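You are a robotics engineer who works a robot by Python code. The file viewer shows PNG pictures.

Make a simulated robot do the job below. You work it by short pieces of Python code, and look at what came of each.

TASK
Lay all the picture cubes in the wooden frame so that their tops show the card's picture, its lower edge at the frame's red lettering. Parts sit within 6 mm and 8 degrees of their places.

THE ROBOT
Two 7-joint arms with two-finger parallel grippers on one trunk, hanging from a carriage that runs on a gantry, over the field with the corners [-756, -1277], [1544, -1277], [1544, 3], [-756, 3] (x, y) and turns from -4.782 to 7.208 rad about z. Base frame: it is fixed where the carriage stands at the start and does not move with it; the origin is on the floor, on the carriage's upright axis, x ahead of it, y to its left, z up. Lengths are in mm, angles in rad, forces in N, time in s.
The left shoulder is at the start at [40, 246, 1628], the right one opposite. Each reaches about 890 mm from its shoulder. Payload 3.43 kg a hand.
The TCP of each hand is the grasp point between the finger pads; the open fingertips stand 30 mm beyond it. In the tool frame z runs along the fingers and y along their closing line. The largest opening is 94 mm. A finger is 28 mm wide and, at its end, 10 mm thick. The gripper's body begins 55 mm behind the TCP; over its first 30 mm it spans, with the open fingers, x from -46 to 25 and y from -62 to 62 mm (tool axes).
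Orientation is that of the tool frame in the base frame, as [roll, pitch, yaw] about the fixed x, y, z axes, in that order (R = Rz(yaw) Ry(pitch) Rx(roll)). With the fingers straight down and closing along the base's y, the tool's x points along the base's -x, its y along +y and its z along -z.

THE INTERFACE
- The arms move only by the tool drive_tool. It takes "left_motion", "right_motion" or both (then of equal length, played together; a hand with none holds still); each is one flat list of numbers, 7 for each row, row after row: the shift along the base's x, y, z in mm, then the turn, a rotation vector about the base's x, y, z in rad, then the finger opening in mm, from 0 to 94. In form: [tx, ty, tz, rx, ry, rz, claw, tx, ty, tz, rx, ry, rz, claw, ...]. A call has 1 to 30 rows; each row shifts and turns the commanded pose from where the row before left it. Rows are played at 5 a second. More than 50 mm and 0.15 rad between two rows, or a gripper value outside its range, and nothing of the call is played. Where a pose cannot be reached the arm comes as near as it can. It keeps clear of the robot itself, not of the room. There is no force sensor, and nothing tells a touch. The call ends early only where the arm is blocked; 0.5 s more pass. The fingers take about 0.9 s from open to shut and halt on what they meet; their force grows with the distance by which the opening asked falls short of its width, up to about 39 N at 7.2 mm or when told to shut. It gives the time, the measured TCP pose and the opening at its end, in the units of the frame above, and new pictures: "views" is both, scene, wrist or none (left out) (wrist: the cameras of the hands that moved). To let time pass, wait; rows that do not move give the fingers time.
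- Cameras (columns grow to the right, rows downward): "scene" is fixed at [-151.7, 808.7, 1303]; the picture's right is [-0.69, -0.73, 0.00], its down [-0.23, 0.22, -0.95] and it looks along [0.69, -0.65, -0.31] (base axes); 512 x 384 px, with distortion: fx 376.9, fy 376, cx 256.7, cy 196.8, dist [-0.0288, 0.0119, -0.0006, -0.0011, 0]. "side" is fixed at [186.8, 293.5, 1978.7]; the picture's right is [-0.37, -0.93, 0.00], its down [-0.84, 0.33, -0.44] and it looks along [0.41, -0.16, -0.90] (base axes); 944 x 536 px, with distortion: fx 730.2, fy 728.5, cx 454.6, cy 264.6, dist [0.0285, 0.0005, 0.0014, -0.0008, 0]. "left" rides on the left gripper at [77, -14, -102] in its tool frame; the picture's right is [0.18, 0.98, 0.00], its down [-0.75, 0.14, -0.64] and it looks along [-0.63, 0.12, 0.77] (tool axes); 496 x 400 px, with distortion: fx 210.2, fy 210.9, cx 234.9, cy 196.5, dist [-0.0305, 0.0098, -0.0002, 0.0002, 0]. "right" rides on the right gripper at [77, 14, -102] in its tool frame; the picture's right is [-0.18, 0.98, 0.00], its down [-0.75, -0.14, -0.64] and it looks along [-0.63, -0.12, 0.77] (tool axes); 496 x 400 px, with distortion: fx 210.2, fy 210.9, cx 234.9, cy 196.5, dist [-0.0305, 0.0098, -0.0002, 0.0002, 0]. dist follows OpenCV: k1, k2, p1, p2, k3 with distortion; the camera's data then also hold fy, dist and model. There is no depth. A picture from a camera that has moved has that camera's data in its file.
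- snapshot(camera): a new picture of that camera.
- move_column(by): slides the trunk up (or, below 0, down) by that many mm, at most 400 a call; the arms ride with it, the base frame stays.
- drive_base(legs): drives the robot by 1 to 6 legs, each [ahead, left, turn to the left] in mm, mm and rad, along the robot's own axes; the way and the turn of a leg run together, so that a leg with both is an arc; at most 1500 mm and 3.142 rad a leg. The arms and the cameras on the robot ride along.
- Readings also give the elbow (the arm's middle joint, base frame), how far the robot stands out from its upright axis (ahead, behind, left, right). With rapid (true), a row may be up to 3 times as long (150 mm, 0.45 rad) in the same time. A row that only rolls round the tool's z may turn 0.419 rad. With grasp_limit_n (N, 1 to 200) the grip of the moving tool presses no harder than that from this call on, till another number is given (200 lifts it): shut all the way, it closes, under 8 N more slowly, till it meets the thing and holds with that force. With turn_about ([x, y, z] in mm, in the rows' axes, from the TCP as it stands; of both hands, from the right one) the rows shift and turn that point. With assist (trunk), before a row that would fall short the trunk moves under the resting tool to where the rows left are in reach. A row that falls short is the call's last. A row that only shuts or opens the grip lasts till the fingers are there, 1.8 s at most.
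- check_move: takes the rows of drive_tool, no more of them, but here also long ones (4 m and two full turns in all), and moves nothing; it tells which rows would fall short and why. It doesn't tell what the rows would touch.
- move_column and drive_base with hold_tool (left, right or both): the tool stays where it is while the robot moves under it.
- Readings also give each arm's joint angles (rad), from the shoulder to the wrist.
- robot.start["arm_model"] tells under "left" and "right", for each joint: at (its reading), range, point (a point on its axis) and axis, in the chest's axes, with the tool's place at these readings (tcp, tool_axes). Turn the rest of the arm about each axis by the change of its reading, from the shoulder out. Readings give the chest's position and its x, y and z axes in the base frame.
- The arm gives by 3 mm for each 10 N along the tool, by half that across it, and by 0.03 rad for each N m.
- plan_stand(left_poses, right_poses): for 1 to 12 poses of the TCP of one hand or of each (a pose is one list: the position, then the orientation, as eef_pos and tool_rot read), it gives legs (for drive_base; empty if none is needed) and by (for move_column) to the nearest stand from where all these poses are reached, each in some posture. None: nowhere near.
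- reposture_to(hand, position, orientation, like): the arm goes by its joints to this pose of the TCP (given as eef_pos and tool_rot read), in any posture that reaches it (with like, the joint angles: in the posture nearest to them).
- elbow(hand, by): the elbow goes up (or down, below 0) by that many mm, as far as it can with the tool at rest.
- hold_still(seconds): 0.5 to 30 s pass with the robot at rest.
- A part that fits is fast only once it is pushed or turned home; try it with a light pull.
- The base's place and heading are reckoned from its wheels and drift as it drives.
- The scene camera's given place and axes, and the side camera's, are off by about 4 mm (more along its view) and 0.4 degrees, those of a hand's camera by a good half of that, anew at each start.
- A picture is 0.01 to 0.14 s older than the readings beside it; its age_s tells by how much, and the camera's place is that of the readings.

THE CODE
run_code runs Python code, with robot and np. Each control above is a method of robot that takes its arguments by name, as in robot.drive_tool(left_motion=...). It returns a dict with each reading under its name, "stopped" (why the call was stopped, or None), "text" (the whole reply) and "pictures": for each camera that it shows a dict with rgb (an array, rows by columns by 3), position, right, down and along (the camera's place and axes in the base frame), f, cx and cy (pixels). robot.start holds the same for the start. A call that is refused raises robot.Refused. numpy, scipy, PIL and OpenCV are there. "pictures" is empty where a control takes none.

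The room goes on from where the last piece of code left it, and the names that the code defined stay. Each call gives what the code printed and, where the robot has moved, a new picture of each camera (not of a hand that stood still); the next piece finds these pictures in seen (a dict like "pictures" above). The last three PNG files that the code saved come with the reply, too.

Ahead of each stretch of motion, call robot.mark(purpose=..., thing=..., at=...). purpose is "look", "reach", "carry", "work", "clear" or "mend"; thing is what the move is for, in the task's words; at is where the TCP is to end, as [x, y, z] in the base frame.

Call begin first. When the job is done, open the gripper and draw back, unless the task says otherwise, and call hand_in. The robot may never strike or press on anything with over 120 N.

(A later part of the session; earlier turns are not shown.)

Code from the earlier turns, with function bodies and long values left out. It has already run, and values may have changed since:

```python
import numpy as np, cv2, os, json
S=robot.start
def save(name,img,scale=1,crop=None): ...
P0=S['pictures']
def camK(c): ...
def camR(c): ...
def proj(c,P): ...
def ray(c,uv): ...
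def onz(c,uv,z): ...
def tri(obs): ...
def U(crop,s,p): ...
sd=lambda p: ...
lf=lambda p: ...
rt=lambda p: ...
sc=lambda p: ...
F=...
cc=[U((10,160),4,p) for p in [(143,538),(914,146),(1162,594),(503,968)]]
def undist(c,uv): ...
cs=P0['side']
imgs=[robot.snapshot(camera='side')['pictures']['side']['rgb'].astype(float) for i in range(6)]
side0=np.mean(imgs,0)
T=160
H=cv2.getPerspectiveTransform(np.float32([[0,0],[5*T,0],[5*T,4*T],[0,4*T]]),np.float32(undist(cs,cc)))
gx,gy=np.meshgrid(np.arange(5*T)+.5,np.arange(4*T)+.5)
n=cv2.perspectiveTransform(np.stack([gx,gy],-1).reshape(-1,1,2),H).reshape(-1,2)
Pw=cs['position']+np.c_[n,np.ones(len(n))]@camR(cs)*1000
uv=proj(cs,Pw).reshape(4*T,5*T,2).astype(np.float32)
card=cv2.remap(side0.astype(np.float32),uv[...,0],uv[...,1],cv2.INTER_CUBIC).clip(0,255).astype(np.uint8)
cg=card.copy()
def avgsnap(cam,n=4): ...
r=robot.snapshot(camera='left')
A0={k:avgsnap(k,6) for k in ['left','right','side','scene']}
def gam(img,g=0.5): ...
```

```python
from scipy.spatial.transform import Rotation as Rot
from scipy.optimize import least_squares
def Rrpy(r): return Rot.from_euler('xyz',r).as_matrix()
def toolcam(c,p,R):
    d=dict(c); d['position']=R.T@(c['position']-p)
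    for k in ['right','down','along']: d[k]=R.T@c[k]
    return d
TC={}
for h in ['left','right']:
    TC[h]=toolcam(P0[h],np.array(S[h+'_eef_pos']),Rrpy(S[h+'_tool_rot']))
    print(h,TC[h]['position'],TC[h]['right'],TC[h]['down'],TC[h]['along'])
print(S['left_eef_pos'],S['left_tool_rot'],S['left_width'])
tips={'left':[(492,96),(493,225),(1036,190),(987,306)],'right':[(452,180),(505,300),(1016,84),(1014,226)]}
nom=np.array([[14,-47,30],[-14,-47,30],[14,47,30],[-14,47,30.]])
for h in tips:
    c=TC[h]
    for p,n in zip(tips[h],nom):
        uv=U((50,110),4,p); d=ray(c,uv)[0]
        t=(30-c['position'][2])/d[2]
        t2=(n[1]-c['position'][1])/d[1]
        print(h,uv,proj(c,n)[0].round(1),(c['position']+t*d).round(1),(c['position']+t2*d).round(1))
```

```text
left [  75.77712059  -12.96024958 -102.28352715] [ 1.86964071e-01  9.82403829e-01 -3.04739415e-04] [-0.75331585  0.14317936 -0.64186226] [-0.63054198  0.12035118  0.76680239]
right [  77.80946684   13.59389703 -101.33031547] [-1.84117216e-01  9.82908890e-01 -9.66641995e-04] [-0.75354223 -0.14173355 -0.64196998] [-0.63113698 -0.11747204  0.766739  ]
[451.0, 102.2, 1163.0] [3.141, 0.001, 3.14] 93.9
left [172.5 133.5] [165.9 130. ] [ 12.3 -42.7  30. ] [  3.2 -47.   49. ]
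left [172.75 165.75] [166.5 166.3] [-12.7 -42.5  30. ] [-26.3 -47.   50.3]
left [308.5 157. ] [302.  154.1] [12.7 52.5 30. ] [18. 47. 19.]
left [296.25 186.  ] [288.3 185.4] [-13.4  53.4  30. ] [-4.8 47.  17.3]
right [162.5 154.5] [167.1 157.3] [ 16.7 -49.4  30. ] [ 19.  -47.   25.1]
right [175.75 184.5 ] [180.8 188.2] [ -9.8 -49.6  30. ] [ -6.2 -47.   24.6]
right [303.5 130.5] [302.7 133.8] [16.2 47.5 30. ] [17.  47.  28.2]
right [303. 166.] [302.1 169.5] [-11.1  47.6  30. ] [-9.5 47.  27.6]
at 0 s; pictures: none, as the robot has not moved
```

```python
lib=r'''
import numpy as np, cv2
from PIL import Image, ImageDraw
from scipy.spatial.transform import Rotation as Rot
from scipy.optimize import least_squares
from scipy import ndimage as ndi
def Rz(a): c,s=np.cos(a),np.sin(a); return np.array([[c,-s,0],[s,c,0],[0,0,1.]])
def Ry(a): c,s=np.cos(a),np.sin(a); return np.array([[c,0,s],[0,1,0],[-s,0,c]])
def Rx(a): c,s=np.cos(a),np.sin(a); return np.array([[1,0,0],[0,c,-s],[0,s,c]])
def Rv(v): return Rot.from_rotvec(v).as_matrix()
def rv(R): return Rot.from_matrix(R).as_rotvec()
def wrap(a,p=2*np.pi): return (a+p/2)%p-p/2
def setcam(c,pos,R):
    d=dict(c); d['position']=np.array(pos,float); d['right'],d['down'],d['along']=R; return d
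def camdelta(c,dl):
    # dl: shift (camera axes), turn (camera axes)
    R=camR(c); return setcam(c,c['position']+R.T@dl[:3],(R.T@Rv(dl[3:])).T)
# unit box edges: (p0,p1,normal a,normal b)
BE=[]
for ax in range(3):
    a,b=[(1,2),(0,2),(0,1)][ax]
    for sa in (-1,1):
        for sb in (-1,1):
            p0=np.zeros(3);p1=np.zeros(3);p0[ax]=-1;p1[ax]=1;p0[a]=p1[a]=sa;p0[b]=p1[b]=sb
            na=np.zeros(3);nb=np.zeros(3);na[a]=sa;nb[b]=sb
            BE.append((p0,p1,na,nb))
def occluded(o,P,boxes,eps=0.6):
    occ=np.zeros(len(P),bool)
    for (p,R,h) in boxes:
        O=R.T@(o-p); D=(P-o)@R; hh=h-eps
        with np.errstate(divide='ignore',invalid='ignore'):
            t1=(-hh-O)/D; t2=(hh-O)/D
        tn=np.minimum(t1,t2).max(1); tf=np.maximum(t1,t2).min(1)
        occ|=(tn<tf)&(tn<1)&(tf>0)
    return occ
def edge_samples(c,box,edges=None,step=2.5,bottom=True,margin=0.1,minface=0.12):
    p,R,h=box; L=[];Tn=[];E=[]
    for i,(p0,p1,na,nb) in enumerate(BE):
        if edges is not None and i not in edges: continue
        m=p+R@(h*(p0+p1)/2); v=c['position']-m; v/=np.linalg.norm(v)
        fa,fb=v@(R@na),v@(R@nb)
        if max(fa,fb)<minface: continue
        if 0<min(fa,fb)<minface*0.6: continue
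        if not bottom and min((R@na)[2],(R@nb)[2])<-0.7: continue
        Pw=p+(np.array([p0,p1])*h)@R.T
        if ((Pw-c['position'])@c['along']).min()<20: continue
        uv=proj(c,Pw); n=int(min(80,np.linalg.norm(uv[1]-uv[0])*(1-2*margin)/step))
        if n<2: continue
        mg=margin*min(1,20/np.abs((p1-p0)/2*h).max())
        for t in np.linspace(mg,1-mg,n): L.append(p0+(p1-p0)*t); Tn.append((p1-p0)/2); E.append(i)
    return np.array(L).reshape(-1,3),np.array(Tn).reshape(-1,3),np.array(E,int)
def linimg(c):
    if '_lin' not in c: c['_lin']=c['rgb'].astype(np.float32)
    return c['_lin']
def find_edges(c,uv,tn,rad,thr=5.):
    img=linimg(c); n=np.stack([-tn[:,1],tn[:,0]],1)
    s=np.arange(-rad-1,rad+1.01,0.25)
    prof=0
    for k in (-1,0,1):
        q=uv[:,None]+s[None,:,None]*n[:,None]+k*tn[:,None]
        prof=prof+cv2.remap(img,q[...,0].astype(np.float32),q[...,1].astype(np.float32),cv2.INTER_CUBIC,borderMode=cv2.BORDER_REPLICATE)/3
    g=np.linalg.norm(ndi.gaussian_filter1d(prof,2.0,axis=1,order=1,mode='nearest')*4,axis=2)
    pk=np.zeros_like(g,bool); pk[:,1:-1]=(g[:,1:-1]>=g[:,:-2])&(g[:,1:-1]>g[:,2:]); pk&=(np.abs(s)<=rad)[None]
    sc=np.sqrt(g)*np.exp(-0.5*(s/(0.8*rad))**2)[None]*pk
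    j=sc.argmax(1).clip(1,len(s)-2); i=np.arange(len(uv))
    a,b,d=g[i,j-1],g[i,j],g[i,j+1]
    off=s[j]+0.25*0.5*(a-d)/np.minimum(a-2*b+d,-1e-6)
    ok=pk[i,j]&(b>thr)
    return uv+off[:,None]*n,n,ok,b
def measure(c,box,occl,rad,mask=None,**kw):
    L,Tn,E=edge_samples(c,box,**kw)
    if len(L)==0: return None
    p,R,h=box; P=p+(L*h)@R.T; uv=proj(c,P); tn=proj(c,P+Tn@R.T)-uv; tn/=np.linalg.norm(tn,axis=1,keepdims=True)
    Hh,Ww=c['rgb'].shape[:2]
    ok=(uv[:,0]>3)&(uv[:,0]<Ww-4)&(uv[:,1]>3)&(uv[:,1]<Hh-4)&~occluded(c['position'],P,occl)
    if mask is not None:
        ii=np.where(ok)[0]; ok[ii]&=~mask[uv[ii,1].round().astype(int),uv[ii,0].round().astype(int)]
    if ok.sum()==0: return None
    L,uv,tn,E=L[ok],uv[ok],tn[ok],E[ok]
    q,n,ok,g=find_edges(c,uv,tn,rad)
    if ok.sum()==0: return None
    return dict(L=L[ok],q=q[ok],n=n[ok],w=np.minimum(1,g[ok]/20)**0.5,E=E[ok])
def eres(c,box,m):
    p,R,h=box; return ((proj(c,p+(m['L']*h)@R.T)-m['q'])*m['n']).sum(1)*m['w']
def overlay(c,boxes,crop=None,s=4,occl=None,g=0.8,col=(255,0,255),pts=None,labels=None):
    img=(255*(c['rgb']/255.)**g).astype(np.uint8)
    if crop is None: crop=(0,0,img.shape[1],img.shape[0])
    x0,y0,x1,y1=[int(v) for v in crop]
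    im=Image.fromarray(img).crop((x0,y0,x1,y1)).resize((int((x1-x0)*s),int((y1-y0)*s)),Image.BICUBIC); dr=ImageDraw.Draw(im)
    for bi,b in enumerate(boxes):
        L,_,_=edge_samples(c,b,step=6./s,margin=0.0,minface=0.001)
        if len(L)==0: continue
        P=b[0]+(L*b[2])@b[1].T; P=P[~occluded(c['position'],P,boxes if occl is None else occl)]
        if len(P)==0: continue
        for u,v in (proj(c,P)+0.5-[x0,y0])*s: dr.rectangle([u-.5,v-.5,u+.5,v+.5],fill=col)
        if labels: u,v=(proj(c,b[0]+[0,0,20])[0]+0.5-[x0,y0])*s; dr.text((u,v),str(labels[bi]),fill=(255,255,0))
    if pts is not None:
        for u,v in (np.asarray(pts)+0.5-[x0,y0])*s: dr.rectangle([u-1,v-1,u+1,v+1],fill=(0,255,0))
    return im
def hull_mask(c,P,shape,m):
    uv=proj(c,P); hl=cv2.convexHull(uv.clip(-3000,3000).astype(np.float32)).round().astype(np.int32); cv2.fillConvexPoly(m,hl,1)
def handmask(tc,width,dil=2):
    # tc: camera in the tool frame
    m=np.zeros((400,496),np.uint8); w=width/2
    for sg in (-1,1):
        hull_mask(tc,np.array([[x,sg*(w+y),z] for x in(-14,14) for y,z in((0,30),(9,30),(14,8),(0,-45),(14,-45))]),m.shape,m)
        hull_mask(tc,np.array([[x,sg*(w+y),z] for x in(-14,14) for y,z in((0,8),(19,8),(0,-45),(23,-40))]),m.shape,m)
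        hull_mask(tc,np.array([[x,sg*(w+y),z] for x in(-15,17) for y,z in((5,-30),(25,-30),(0,-60),(25,-60))]),m.shape,m)
    return m
'''
open('lib.py','w').write(lib); exec(lib)
tops={1:[(175,349),(236,322),(268,380),(200,406)],2:[(335,304),(400,282),(423,341),(357,361)],3:[(475,248),(544,250),(543,309),(472,306)],
4:[(735,178),(802,163),(822,217),(756,235)],5:[(925,133),(992,136),(991,193),(922,190)],6:[(664,338),(728,324),(749,377),(684,392)],
7:[(768,308),(832,283),(864,335),(799,359)],8:[(316,461),(377,438),(408,494),(342,516)],9:[(240,592),(299,627),(259,684),(198,648)],
10:[(335,623),(402,597),(434,657),(366,683)],11:[(322,735),(394,714),(417,779),(343,800)],12:[(368,863),(434,832),(469,895),(402,926)],
13:[(478,820),(545,792),(581,853),(513,882)],14:[(134,875),(205,871),(200,948),(130,952)],15:[(1199,318),(1261,346),(1234,397),(1171,369)],
16:[(990,499),(1052,470),(1088,524),(1025,553)],17:[(1089,467),(1151,436),(1189,490),(1127,521)],18:[(1043,594),(1097,558),(1145,611),(1090,648)],
19:[(1150,567),(1215,540),(1253,595),(1187,623)],20:[(1253,526),(1320,505),(1352,563),(1285,586)]}
# point bundle first
names=['side','scene','left','right']
for k in names: A0[k].pop('_lin',None)
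byid={id(P0[k]):k for k in names}
keys=list(F.keys())
def pb(x):
    cams={k:camdelta(A0[k],x[6*i:6*i+6]) for i,k in enumerate(names)}
    fx,fy,fa,fz,fl,fw,mx,my,ma,mz,ml,mw=x[24:36]
    pts={}
    for nm,sx,sy in [('FL',1,1),('FR',1,-1),('NR',-1,-1),('NL',-1,1)]:
        pts[nm]=np.array([fx,fy,fz])+Rz(fa)@[sx*fl/2,sy*fw/2,0]; pts['m'+nm]=np.array([mx,my,mz])+Rz(ma)@[sx*ml/2,sy*mw/2,0]
    r=[]
    for k,o in F.items():
        for c,uv in o: r+=list((proj(cams[byid[id(c)]],pts[k])[0]-uv)/0.5)
    for i,h in ((2,'left'),(3,'right')):
        tc=camdelta(TCn[h],x[6*i:6*i+6])
        for p,n in zip(tips[h],nom*[x[36]/14,1,1]): r+=list((proj(tc,n)[0]-U((50,110),4,p))/0.6)
    for i in range(4):
        f=1 if i<2 else 0.6
        r+=list(x[6*i:6*i+3]/(4*f))+list(x[6*i+3:6*i+6]/(0.007*f))
    return np.array(r)
def nomtc(h):
    sg=1 if h=='left' else -1
    R=camR(TC[h]); 
    al=np.array([-0.6308,sg*0.1189,0.7668]); rg=np.array([sg*0.1855,0.9826,0]); al/=np.linalg.norm(al); rg-=al*(rg@al); rg/=np.linalg.norm(rg)
    return setcam(A0[h],[77,-14*sg,-102],np.array([rg,np.cross(al,rg),al]))
TCn={h:nomtc(h) for h in ['left','right']}
x0=np.r_[np.zeros(24),557,-25,0,880,186,230,675,-30,0,858,440,640,14]
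res=least_squares(pb,x0,loss='soft_l1')
np.set_printoptions(suppress=True,linewidth=150,precision=3)
print(res.x[:24].reshape(4,6)); print(res.x[24:]); print(res.fun.round(1))
DL={k:res.x[6*i:6*i+6] for i,k in enumerate(names)}
C0={k:camdelta(A0[k],DL[k]) for k in names}
for k,t in tops.items():
    P=onz(C0['side'],[U((300,90),3,p) for p in t],res.x[33]+39)
    d=np.roll(P,-1,0)-P
    print(k,P.mean(0).round(1),np.linalg.norm(d,axis=1).round(1),np.degrees(np.angle(np.exp(4j*np.arctan2(d[:,1],d[:,0])).sum())/4).round(1))
```

```text
[[-1.21  -0.778  3.995 -0.002 -0.003  0.001]
 [ 0.112  0.232 -5.617 -0.006  0.002 -0.003]
 [-3.25   0.633  1.993  0.005 -0.004 -0.   ]
 [ 1.132  0.061  6.318 -0.003  0.001 -0.002]]
[559.61  -27.873  -0.001 873.59  187.019 229.41  674.618 -28.211  -0.003 851.206 437.522 638.683  12.774]
[ 0.2 -0.4  0.5 -0.5  0.4  0.7 -0.3 -0.5  0.7 -0.  -0.3  0.   0.5  1.2  0.4  0.3 -0.4 -0.5  1.   5.7  0.4  0.3 -0.1  1.1  0.  -0.3  0.1 -0.3 -0.5
 -0.1 -0.5 -0.3 -0.3 -0.2  0.1  0.3 -0.6 -0.2 -0.  -1.7 -0.8 -0.1 -0.1 -0.1  1.   0.4 -2.2 -0.1  0.3 -0.4 -0.1  1.3  0.5  0.1 -1.  -0.3  0.1  0.7
  0.4  0.1  0.   0.  -0.4 -1.7 -0.3 -0.2  1.  -0.2 -0.4  0.1  0.   0.1 -1.4 -0.9  0.2 -0.5 -1.4  0.3  0.8  1.1 -0.9 -0.1  0.5  0.   2.6 -0.7  0.3
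 -0.6]
1 [825.6 195.9 890.2] [38.5 43.3 41.3 40.7] 4.1
2 [818.4 101.7 890.2] [40.3 42.1 39.8 40.5] -1.7
3 [818.3  21.1 890.2] [40.4 40.4 41.1 39.8] -23.9
4 [ 810.8 -148.7  890.2] [41.9 39.6 41.5 41.7] -6.6
5 [ 794.1 -258.4  890.2] [40.  41.4 40.6 41.5] -26.8
6 [726.9 -63.8 890.2] [38.3 36.6 38.6 36.9] -6.5
7 [ 725.8 -132.3  890.2] [41.7 38.5 41.4 37.5] 2.2
8 [727.8 146.5 890.2] [36.8 39.5 38.7 37.6] 2.1
9 [659.1 236.  890.2] [38.7 38.6 39.4 39. ] 36.3
10 [631.1 169.  890.2] [39.  39.3 39.  38.9] 3.1
11 [571.8 199.9 890.2] [39.5 38.3 39.9 37.8] -3.8
12 [500.9 199.5 890.2] [37.5 37.9 37.4 37.4] 5.5
13 [500.7 138.4 890.2] [38.  37.4 38.2 37.4] 4.4
14 [532.1 323.6 890.2] [36.1 39.9 35.  39.8] -19.9
15 [ 619.8 -333.2  890.2] [37.5 39.  37.5 39.6] 37.9
16 [ 570.  -193.3  890.2] [40.5 37.  40.5 36.5] 4.1
17 [ 567.7 -254.4  890.2] [41.8 37.6 41.3 37.4] 5.3
18 [ 510.3 -194.7  890.2] [38.4 38.3 38.8 38.2] 12.5
19 [ 500.2 -254.7  890.2] [40.9 36.4 41.2 36.5] 2.6
20 [ 499.1 -316.7  890.2] [40.7 37.  40.7 37.9] -3.2
at 0 s; pictures: none, as the robot has not moved
```

```python
cub={}
for k,t in tops.items():
    P=onz(C0['side'],[U((300,90),3,p) for p in t],res.x[33]+39)
    d=np.roll(P,-1,0)-P
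    cub[k]=np.r_[P.mean(0)[:2],np.angle(np.exp(4j*np.arctan2(d[:,1],d[:,0])).sum())/4]
# masks
def polymask(shape,polys):
    m=np.zeros(shape,np.uint8)
    for p in polys: cv2.fillPoly(m,[np.array(p,np.int32)],1)
    return m
BODY={'left':[[(0,400),(60,245),(75,215),(92,198),(125,203),(124,211),(360,238),(384,236),(398,258),(496,400)]],
      'right':[[(0,400),(68,262),(85,236),(112,236),(112,245),(361,212),(360,203),(398,198),(416,222),(496,380),(496,400)]]}
def hmask(h,width,dl=None,dil=2):
    tc=camdelta(TCn[h],DL[h] if dl is None else dl)
    m=handmask(tc,width)|polymask((400,496),[[(x,y) for x,y in [(0,400),(70,270),(115,211),(383,243),(440,330),(496,400)]]] if h=='left' else [[(0,400),(40,330),(88,247),(376,213),(420,270),(496,390),(496,400)]])
    return cv2.dilate(m,np.ones((2*dil+1,2*dil+1),np.uint8)).astype(bool)
M0={'left':hmask('left',94),'right':hmask('right',94),'scene':None,
    'side':polymask((536,944),[[(510,214),(578,212),(586,245),(586,300),(602,355),(590,372),(596,536),(520,536),(512,365),(482,362),(468,312),(482,282),(486,245),(498,238)]]).astype(bool)}
def frameboxes(f,zm):
    x,y,a,L,W,t,zt,zf=f; R=Rz(a); c=np.array([x,y,0.]); hz=(zt-zm)/2; cz=np.array([0,0,(zt+zm)/2])
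    outer=(c+cz,R,np.array([L/2,W/2,hz]))
    inner=(c+cz,R,np.array([L/2-t,W/2-t,hz]))
    floor=(c+[0,0,zf-1],R,np.array([L/2-t,W/2-t,1]))
    rims=[(c+cz+R@[sx*(L/2-t/2),0,0],R,np.array([t/2,W/2,hz])) for sx in(-1,1)]+[(c+cz+R@[0,sy*(W/2-t/2),0],R,np.array([L/2,t/2,hz])) for sy in(-1,1)]
    return outer,inner,floor,rims
TOPE=[i for i,e in enumerate(BE) if e[0][2]==1 and e[1][2]==1]
flat=[k for k in tops if k not in(14,15)]
def unpack(x):
    cams={k:camdelta(A0[k],x[6*i:6*i+6]) for i,k in enumerate(names)}
    zm,a=x[24:26]; f=x[26:34]; B={}
    for j,k in enumerate(flat):
        q=x[34+3*j:37+3*j]; B[k]=(np.array([q[0],q[1],zm+a/2]),Rz(q[2]),np.ones(3)*a/2)
    o=34+3*len(flat)
    for j,k in enumerate((14,15)):
        q=x[o+6*j:o+6*j+6]; B[k]=(q[:3],Rv([q[3],q[4],0])@Rz(q[5]),np.ones(3)*a/2)
    ou,inn,fl,rims=frameboxes(f,zm); B['out']=ou;B['in']=inn;B['fl']=fl
    m=x[o+12:o+17]; B['mat']=(np.array([m[0],m[1],zm-4]),Rz(m[2]),np.array([m[3]/2,m[4]/2,4]))
    return cams,B,rims
zm=res.x[33]
xb=np.r_[res.x[:24],zm,39,res.x[24],res.x[25],0,187,229.4,12,res.x[27],zm+6,np.concatenate([cub[k] for k in flat]),
   530,318,zm+14,-0.25,0,cub[14][2], cub[15][0],cub[15][1],zm+19.5,0,0,cub[15][2], res.x[30:33],res.x[34:36]]
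cams,B,rims=unpack(xb)
# tilted cube 14 from its corners
o14=[('side',(300,90),3,[(134,875),(205,871),(200,948),(130,952)])]
def show0(x):
    cams,B,rims=unpack(x); bx=[B[k] for k in tops]; oc=bx+rims; al=bx+[B['out'],B['in'],B['fl']]
    overlay(cams['side'],al,(330,120,770,430),3.4,oc).save('a.png')
    overlay(cams['left'],al,(0,40,370,240),4,oc).save('b.png')
    overlay(cams['scene'],al,(165,172,380,275),7,oc).save('c.png')
show0(xb)
```

```text
at 0 s; pictures: a.png, b.png, c.png
```

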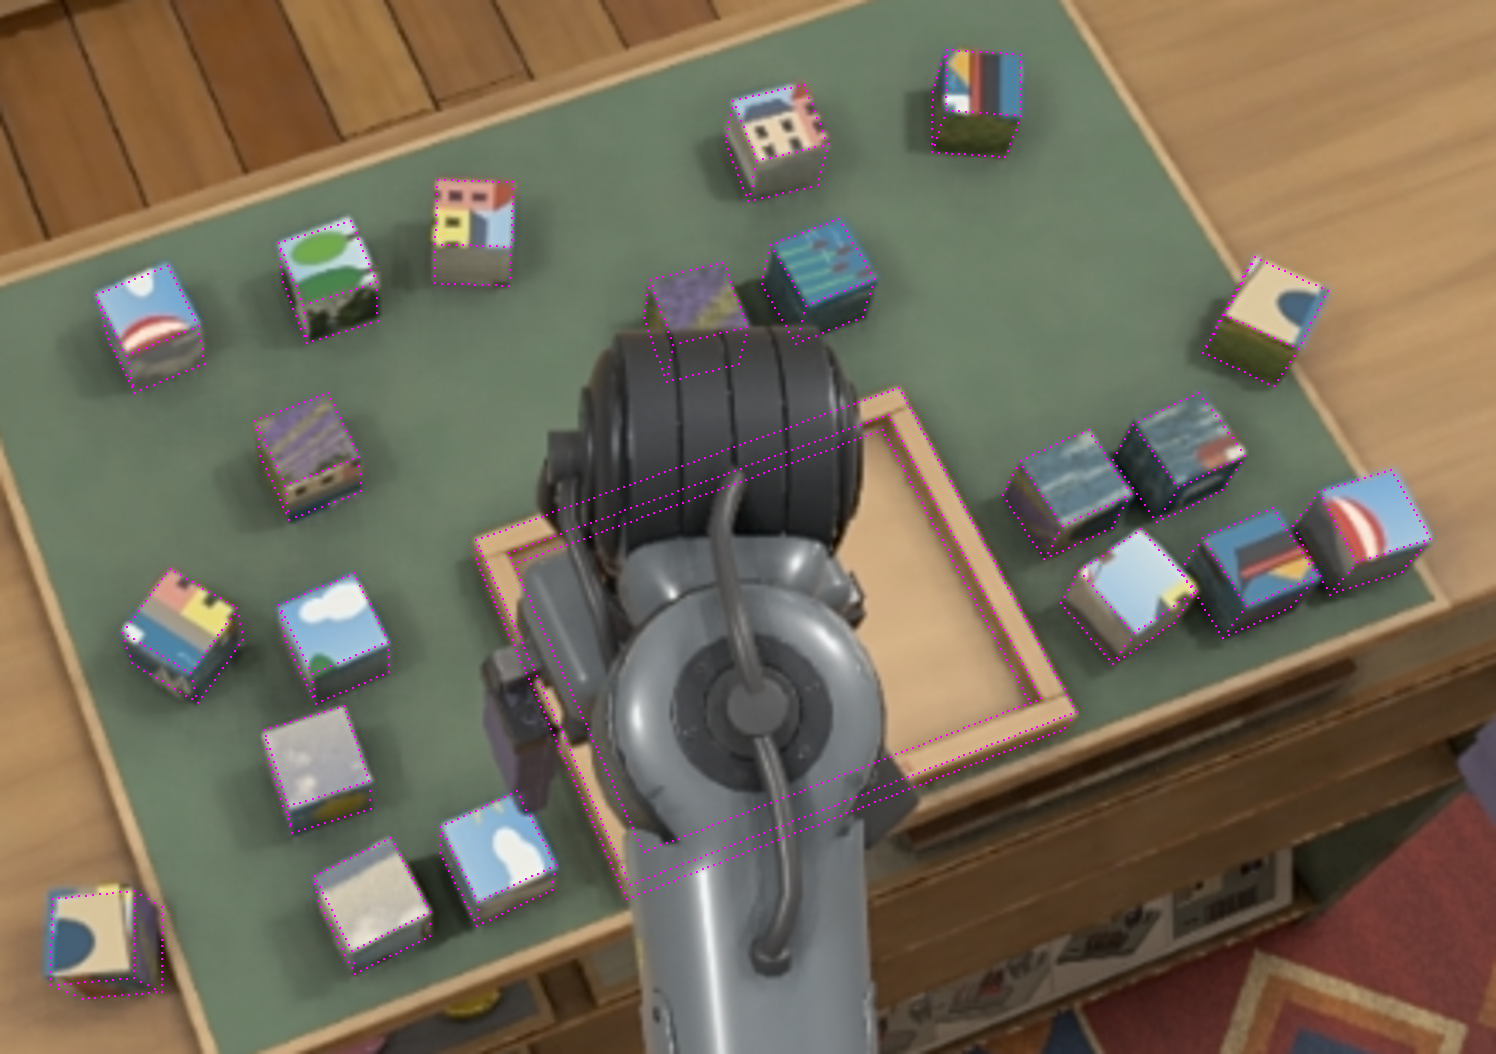

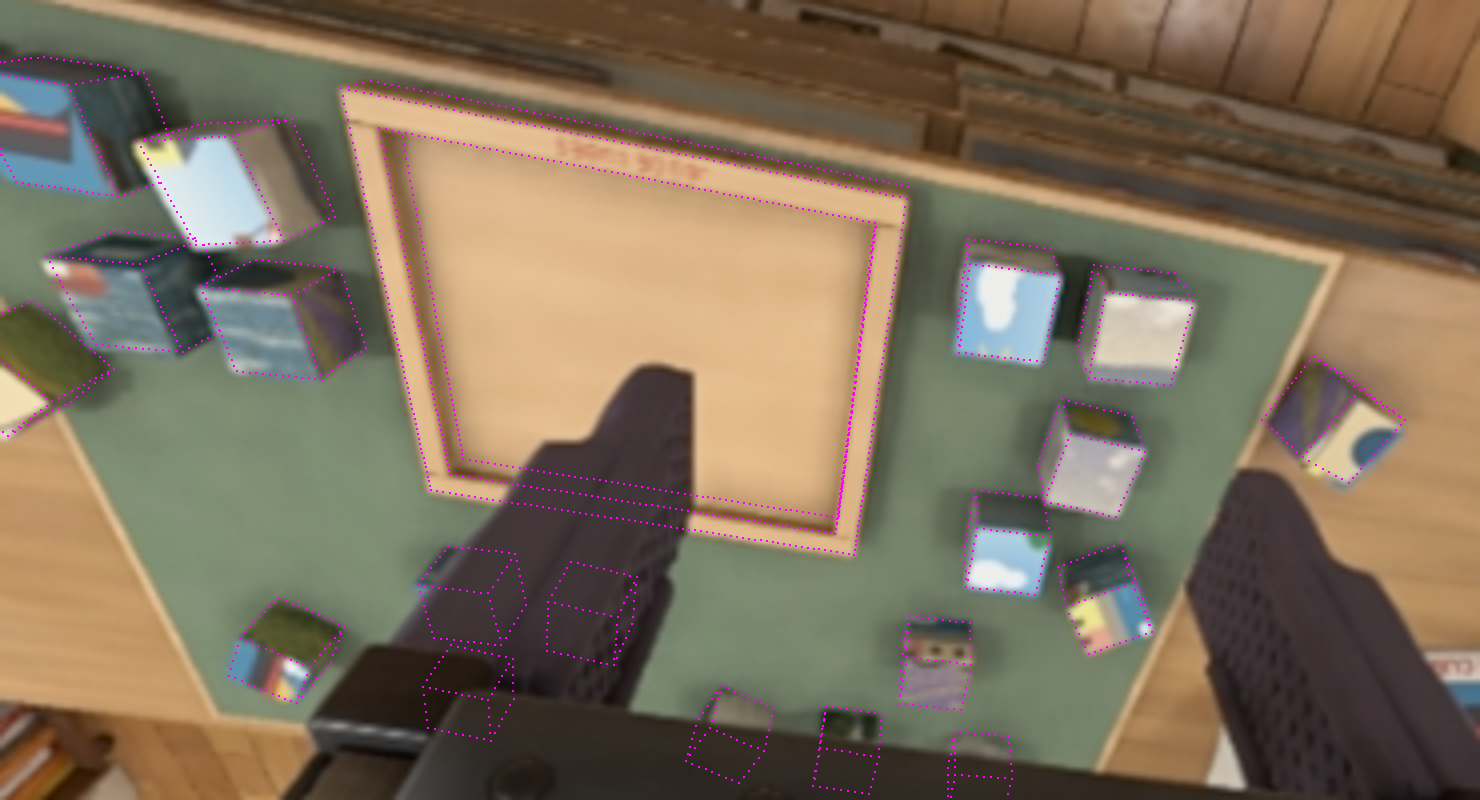

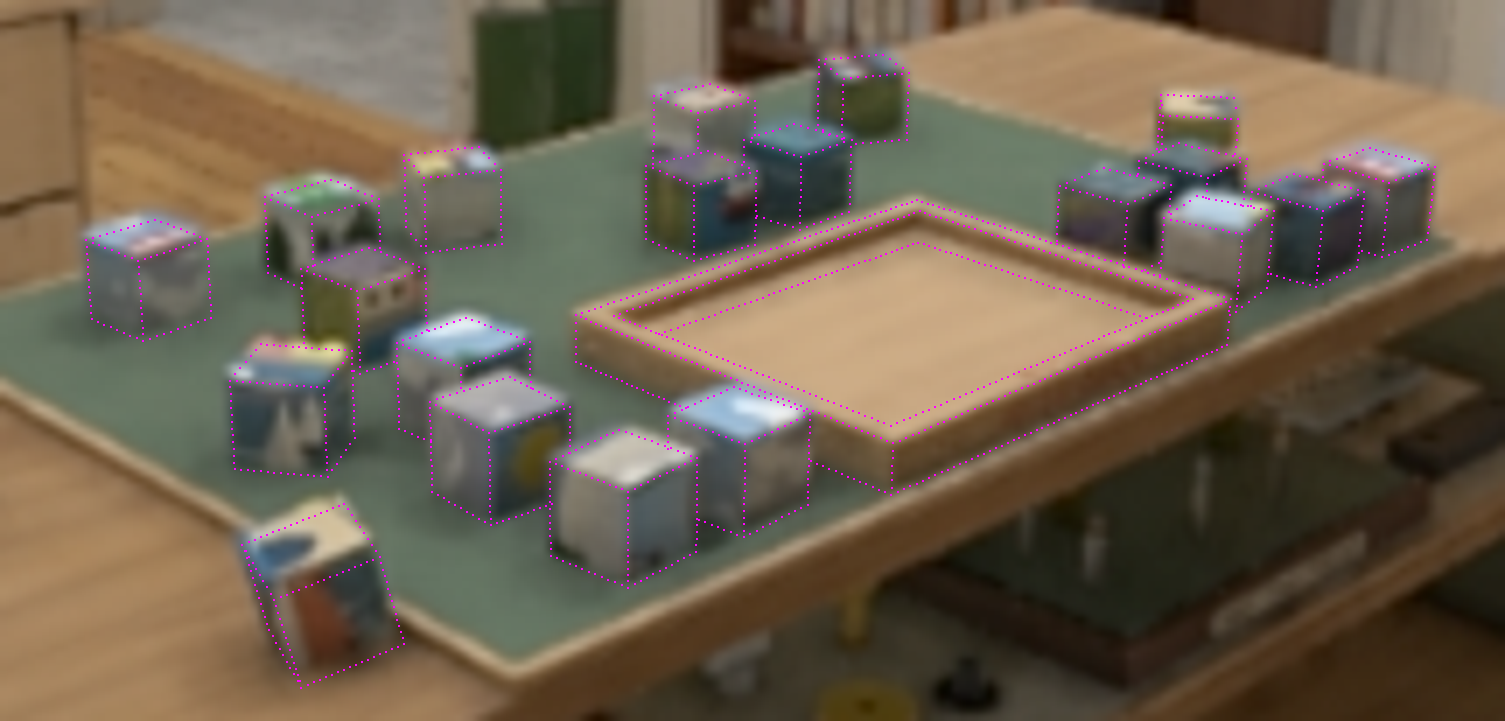

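```python
xb[33]=xb[32]-11
def tipres(h,dl,hw=12.8):
    tc=camdelta(TCn[h],dl)
    return np.concatenate([(proj(tc,n)[0]-U((50,110),4,p)) for p,n in zip(tips[h],nom*[hw/14,1,1])])
for rad in (2.0,1.5,1.2,1.2):
    cams,B,rims=unpack(xb); oc=[B[k] for k in tops]+rims; MS=[]
    for cn in names:
        for k in B:
            kw={}
            if k in('in','fl','mat'): kw['edges']=TOPE
            if k=='mat': continue
            m=measure(cams[cn],B[k],oc,rad,M0[cn],**kw)
            if m is not None: MS.append((cn,k,m))
    def fb(x):
        cams,B,rims=unpack(x); r=[eres(cams[cn],B[k],m)/0.5 for cn,k,m in MS]
        for i in range(4):
            f=1 if i<2 else 0.6
            r+=[x[6*i:6*i+3]/(4*f)*2,x[6*i+3:6*i+6]/(0.007*f)*2]
        r+=[tipres('left',x[12:18])/0.3,tipres('right',x[18:24])/0.3,(x[-5:]-xb[-5:])]
        return np.concatenate(r)
    ne=sum(len(m['w']) for _,_,m in MS)
    def loss(z):
        o=np.empty((3,len(z))); o[0]=np.log1p(z); o[1]=1/(1+z); o[2]=-1/(1+z)**2
        o[0,ne:]=z[ne:]; o[1,ne:]=1; o[2,ne:]=0
        return o
    rs=least_squares(fb,xb,loss=loss,x_scale='jac',max_nfev=15); xb=rs.x
    print(rad,ne,np.median(np.abs(rs.fun[:ne]))*0.5,xb[24:34])
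print(xb[:24].reshape(4,6))
cams,B,rims=unpack(xb)
for k in tops: print(k,B[k][0].round(1),np.degrees(Rot.from_matrix(B[k][1]).as_euler('ZYX')).round(1))
show0(xb)
```

```text
2.0 2722 0.16607566734869195 [852.305  39.736 560.725 -27.996  -0.001 189.31  230.615  11.636 873.824 862.392]
1.5 2739 0.1604643553313758 [851.652  39.82  561.454 -27.966  -0.001 189.724 230.923  11.648 873.229 861.791]
1.2 2637 0.1474499580530318 [851.616  39.843 561.491 -28.038  -0.001 189.73  231.013  11.662 873.136 861.908]
1.2 2633 0.1468698301398818 [851.632  39.842 561.491 -28.06   -0.001 189.724 231.     11.659 873.159 861.941]
[[-2.188 -0.44   2.216  0.    -0.003 -0.001]
 [-2.939  2.647 -2.009 -0.005  0.004 -0.005]
 [-3.364  0.303  1.597  0.002 -0.003 -0.   ]
 [ 1.302 -0.509  6.259 -0.006  0.    -0.004]]
1 [828.6 195.6 871.6] [6.2 0.  0. ]
2 [821.6 101.3 871.6] [0.9 0.  0. ]
3 [819.8  21.7 871.6] [-24.5   0.    0. ]
4 [ 813.3 -149.   871.6] [-3.8  0.   0. ]
5 [ 796.3 -258.5  871.6] [-27.7   0.    0. ]
6 [727.  -63.4 871.6] [-3.8  0.   0. ]
7 [ 727.1 -133.9  871.6] [2.3 0.  0. ]
8 [728.3 147.6 871.6] [3. 0. 0.]
9 [659.5 237.2 871.6] [35.1  0.   0. ]
10 [631.2 169.9 871.6] [3.8 0.  0. ]
11 [572.  200.1 871.6] [-1.8  0.   0. ]
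12 [501.8 200.3 871.6] [5.7 0.  0. ]
13 [501.4 138.1 871.6] [1.5 0.  0. ]
14 [531.7 318.5 866.2] [-22.4  -6.7 -16. ]
15 [ 622.6 -335.4  870.5] [39.4 -1.  -0.1]
16 [ 571.1 -194.1  871.6] [4.8 0.  0. ]
17 [ 571.1 -256.4  871.6] [3.5 0.  0. ]
18 [ 512.1 -195.9  871.6] [14.3  0.   0. ]
19 [ 500.6 -256.   871.6] [1.3 0.  0. ]
20 [ 500.4 -318.4  871.6] [-4.3  0.   0. ]
at 0 s; pictures: a.png, b.png, c.png
```

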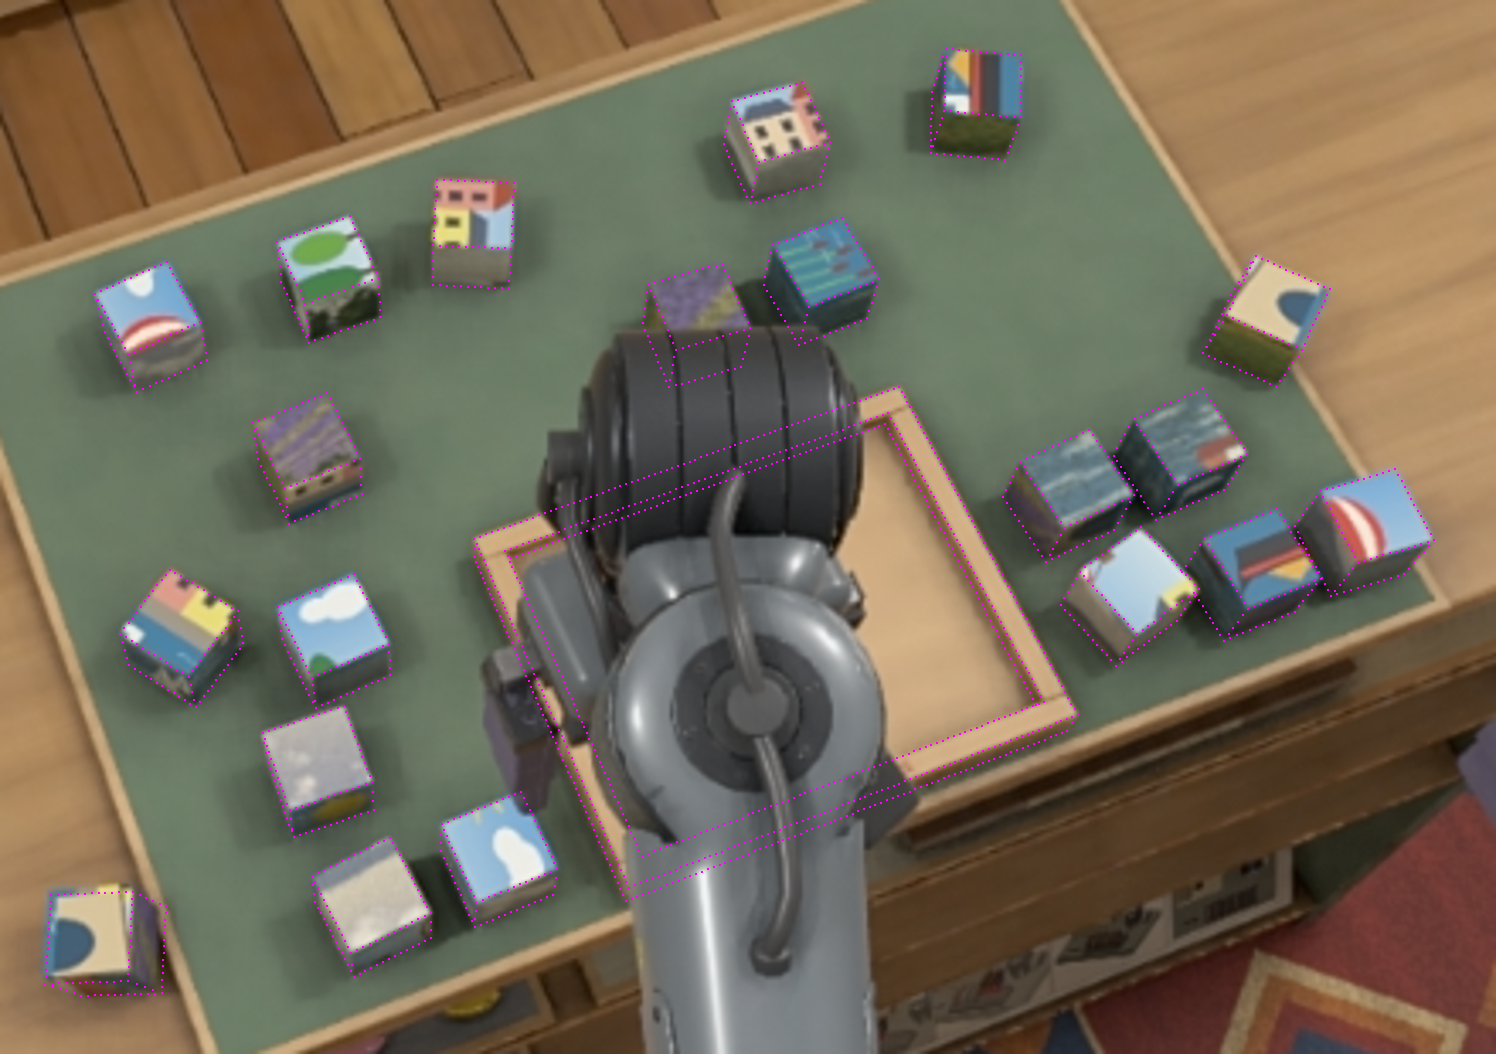

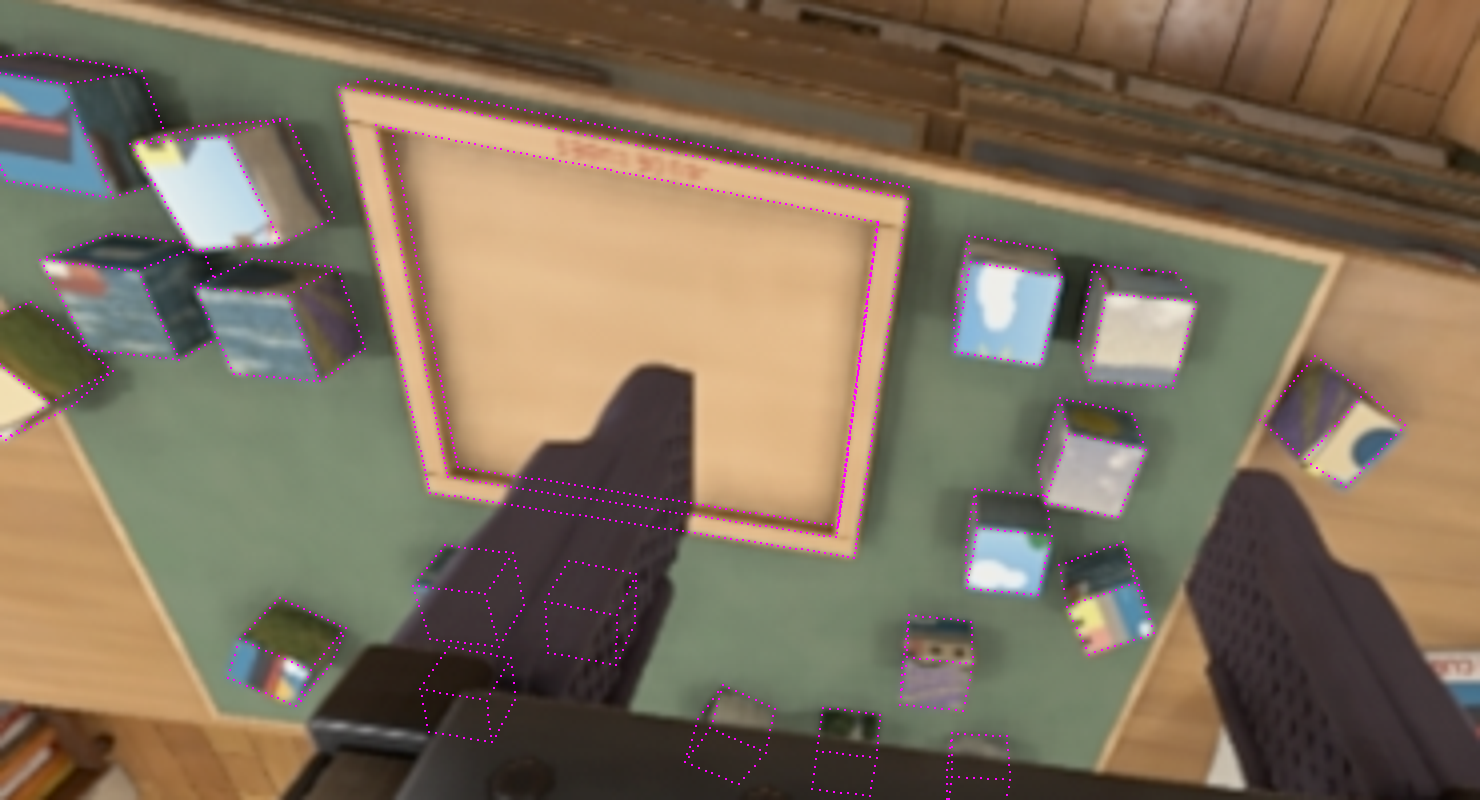

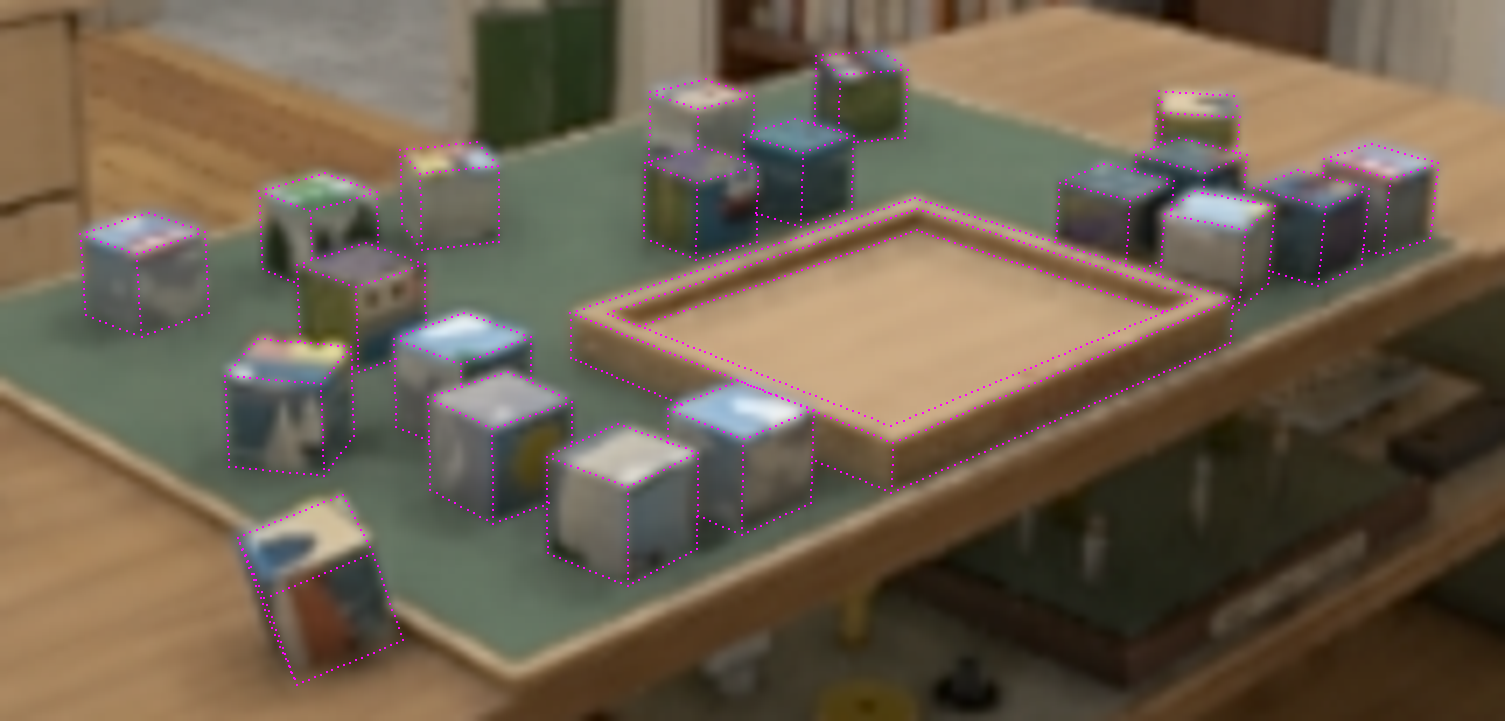

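```python
C0=cams; B0=dict(B); 
DL={k:xb[6*i:6*i+6].copy() for i,k in enumerate(names)}
def face(c,box,n,up,N=96,ext=1.0):
    # face with outward normal n (box axes), 'up' direction; seen from outside
    p,R,h=box; n=np.array(n,float); up=np.array(up,float); rg=np.cross(up,n)
    t=((np.arange(N)+.5)/N*2-1)*ext; gx,gy=np.meshgrid(t,t)
    L=n+gx[...,None]*rg-gy[...,None]*up
    uv=proj(c,p+(L.reshape(-1,3)*h)@R.T).reshape(N,N,2).astype(np.float32)
    return cv2.remap(c['rgb'],uv[...,0],uv[...,1],cv2.INTER_CUBIC)
tiles={(r,c):cv2.resize(card[r*T:(r+1)*T,c*T:(c+1)*T],(96,96),interpolation=cv2.INTER_AREA) for r in range(4) for c in range(5)}
def ncc(a,b):
    a=cv2.GaussianBlur(a.astype(np.float32),(0,0),2)[5:-5,5:-5]; b=cv2.GaussianBlur(b.astype(np.float32),(0,0),2)[5:-5,5:-5]
    a=a-a.mean((0,1)); b=b-b.mean((0,1)); return (a*b).sum()/np.sqrt((a*a).sum()*(b*b).sum())
def match(img):
    sc=sorted([(ncc(np.rot90(img,-q),t),rc,q) for rc,t in tiles.items() for q in range(4)],reverse=True)
    return sc
# q: picture's up = Rz(q*90deg) * box x
ID={}; sheet=np.zeros((4*100,5*200,3),np.uint8)
for k in tops:
    if k in(6,8,11,12,16,17): continue
    im=face(C0['side'],B0[k],(0,0,1),(1,0,0)); sc=match(im); ID[k]=sc[0][1:]
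    print(k,[(round(float(a),2),b,c) for a,b,c in sc[:2]])
    r,c=sc[0][1]; sheet[r*100:r*100+96,c*200:c*200+96]=np.rot90(im,-sc[0][2]); sheet[r*100:r*100+96,c*200+96:c*200+192]=tiles[r,c]
save('a.png',sheet,1.5)
rows=[]
for k in (6,8,11,12,16,17):
    ims=[gam(face(C0[cn],B0[k],(-1,0,0),(0,0,1)),0.55) for cn in names]; rows.append(np.vstack(ims))
    print(k,[[(round(float(a),2),b,c) for a,b,c in match(im)[:1]] for im in ims])
save('b.png',np.hstack(rows),2.4)
```

```text
1 [(0.98, (0, 2), 3), (0.34, (2, 4), 1)]
2 [(0.99, (1, 4), 1), (0.31, (3, 1), 3)]
3 [(0.97, (1, 1), 3), (0.3, (3, 1), 1)]
4 [(0.97, (1, 0), 0), (0.32, (2, 2), 2)]
5 [(0.99, (3, 1), 1), (0.56, (3, 2), 1)]
7 [(0.88, (3, 4), 3), (0.19, (0, 0), 0)]
9 [(0.99, (2, 1), 3), (0.54, (2, 2), 3)]
10 [(1.0, (0, 4), 0), (0.56, (2, 2), 3)]
13 [(0.92, (0, 1), 3), (0.44, (0, 4), 3)]
14 [(0.84, (2, 4), 3), (0.72, (2, 2), 3)]
15 [(0.99, (2, 4), 0), (0.74, (2, 2), 0)]
18 [(0.98, (1, 2), 1), (0.37, (3, 1), 3)]
19 [(0.99, (3, 2), 2), (0.55, (3, 1), 2)]
20 [(0.98, (0, 3), 0), (0.43, (2, 1), 1)]
6 [[(0.31, (1, 3), 3)], [(0.88, (3, 0), 0)], [(0.35, (0, 3), 0)], [(0.36, (1, 4), 3)]]
8 [[(0.79, (2, 0), 0)], [(0.64, (2, 0), 0)], [(0.81, (2, 0), 0)], [(0.41, (2, 3), 1)]]
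11 [[(0.68, (0, 0), 0)], [(0.54, (3, 0), 3)], [(0.63, (0, 0), 0)], [(0.78, (0, 0), 0)]]
12 [[(0.51, (1, 3), 1)], [(0.57, (1, 3), 1)], [(0.56, (1, 3), 1)], [(0.7, (1, 3), 1)]]
16 [[(0.76, (2, 3), 1)], [(0.63, (2, 3), 2)], [(0.77, (2, 3), 1)], [(0.54, (2, 3), 2)]]
17 [[(0.7, (3, 3), 2)], [(0.47, (2, 4), 2)], [(0.64, (3, 3), 2)], [(0.87, (3, 3), 2)]]
at 0 s; pictures: a.png, b.png
```

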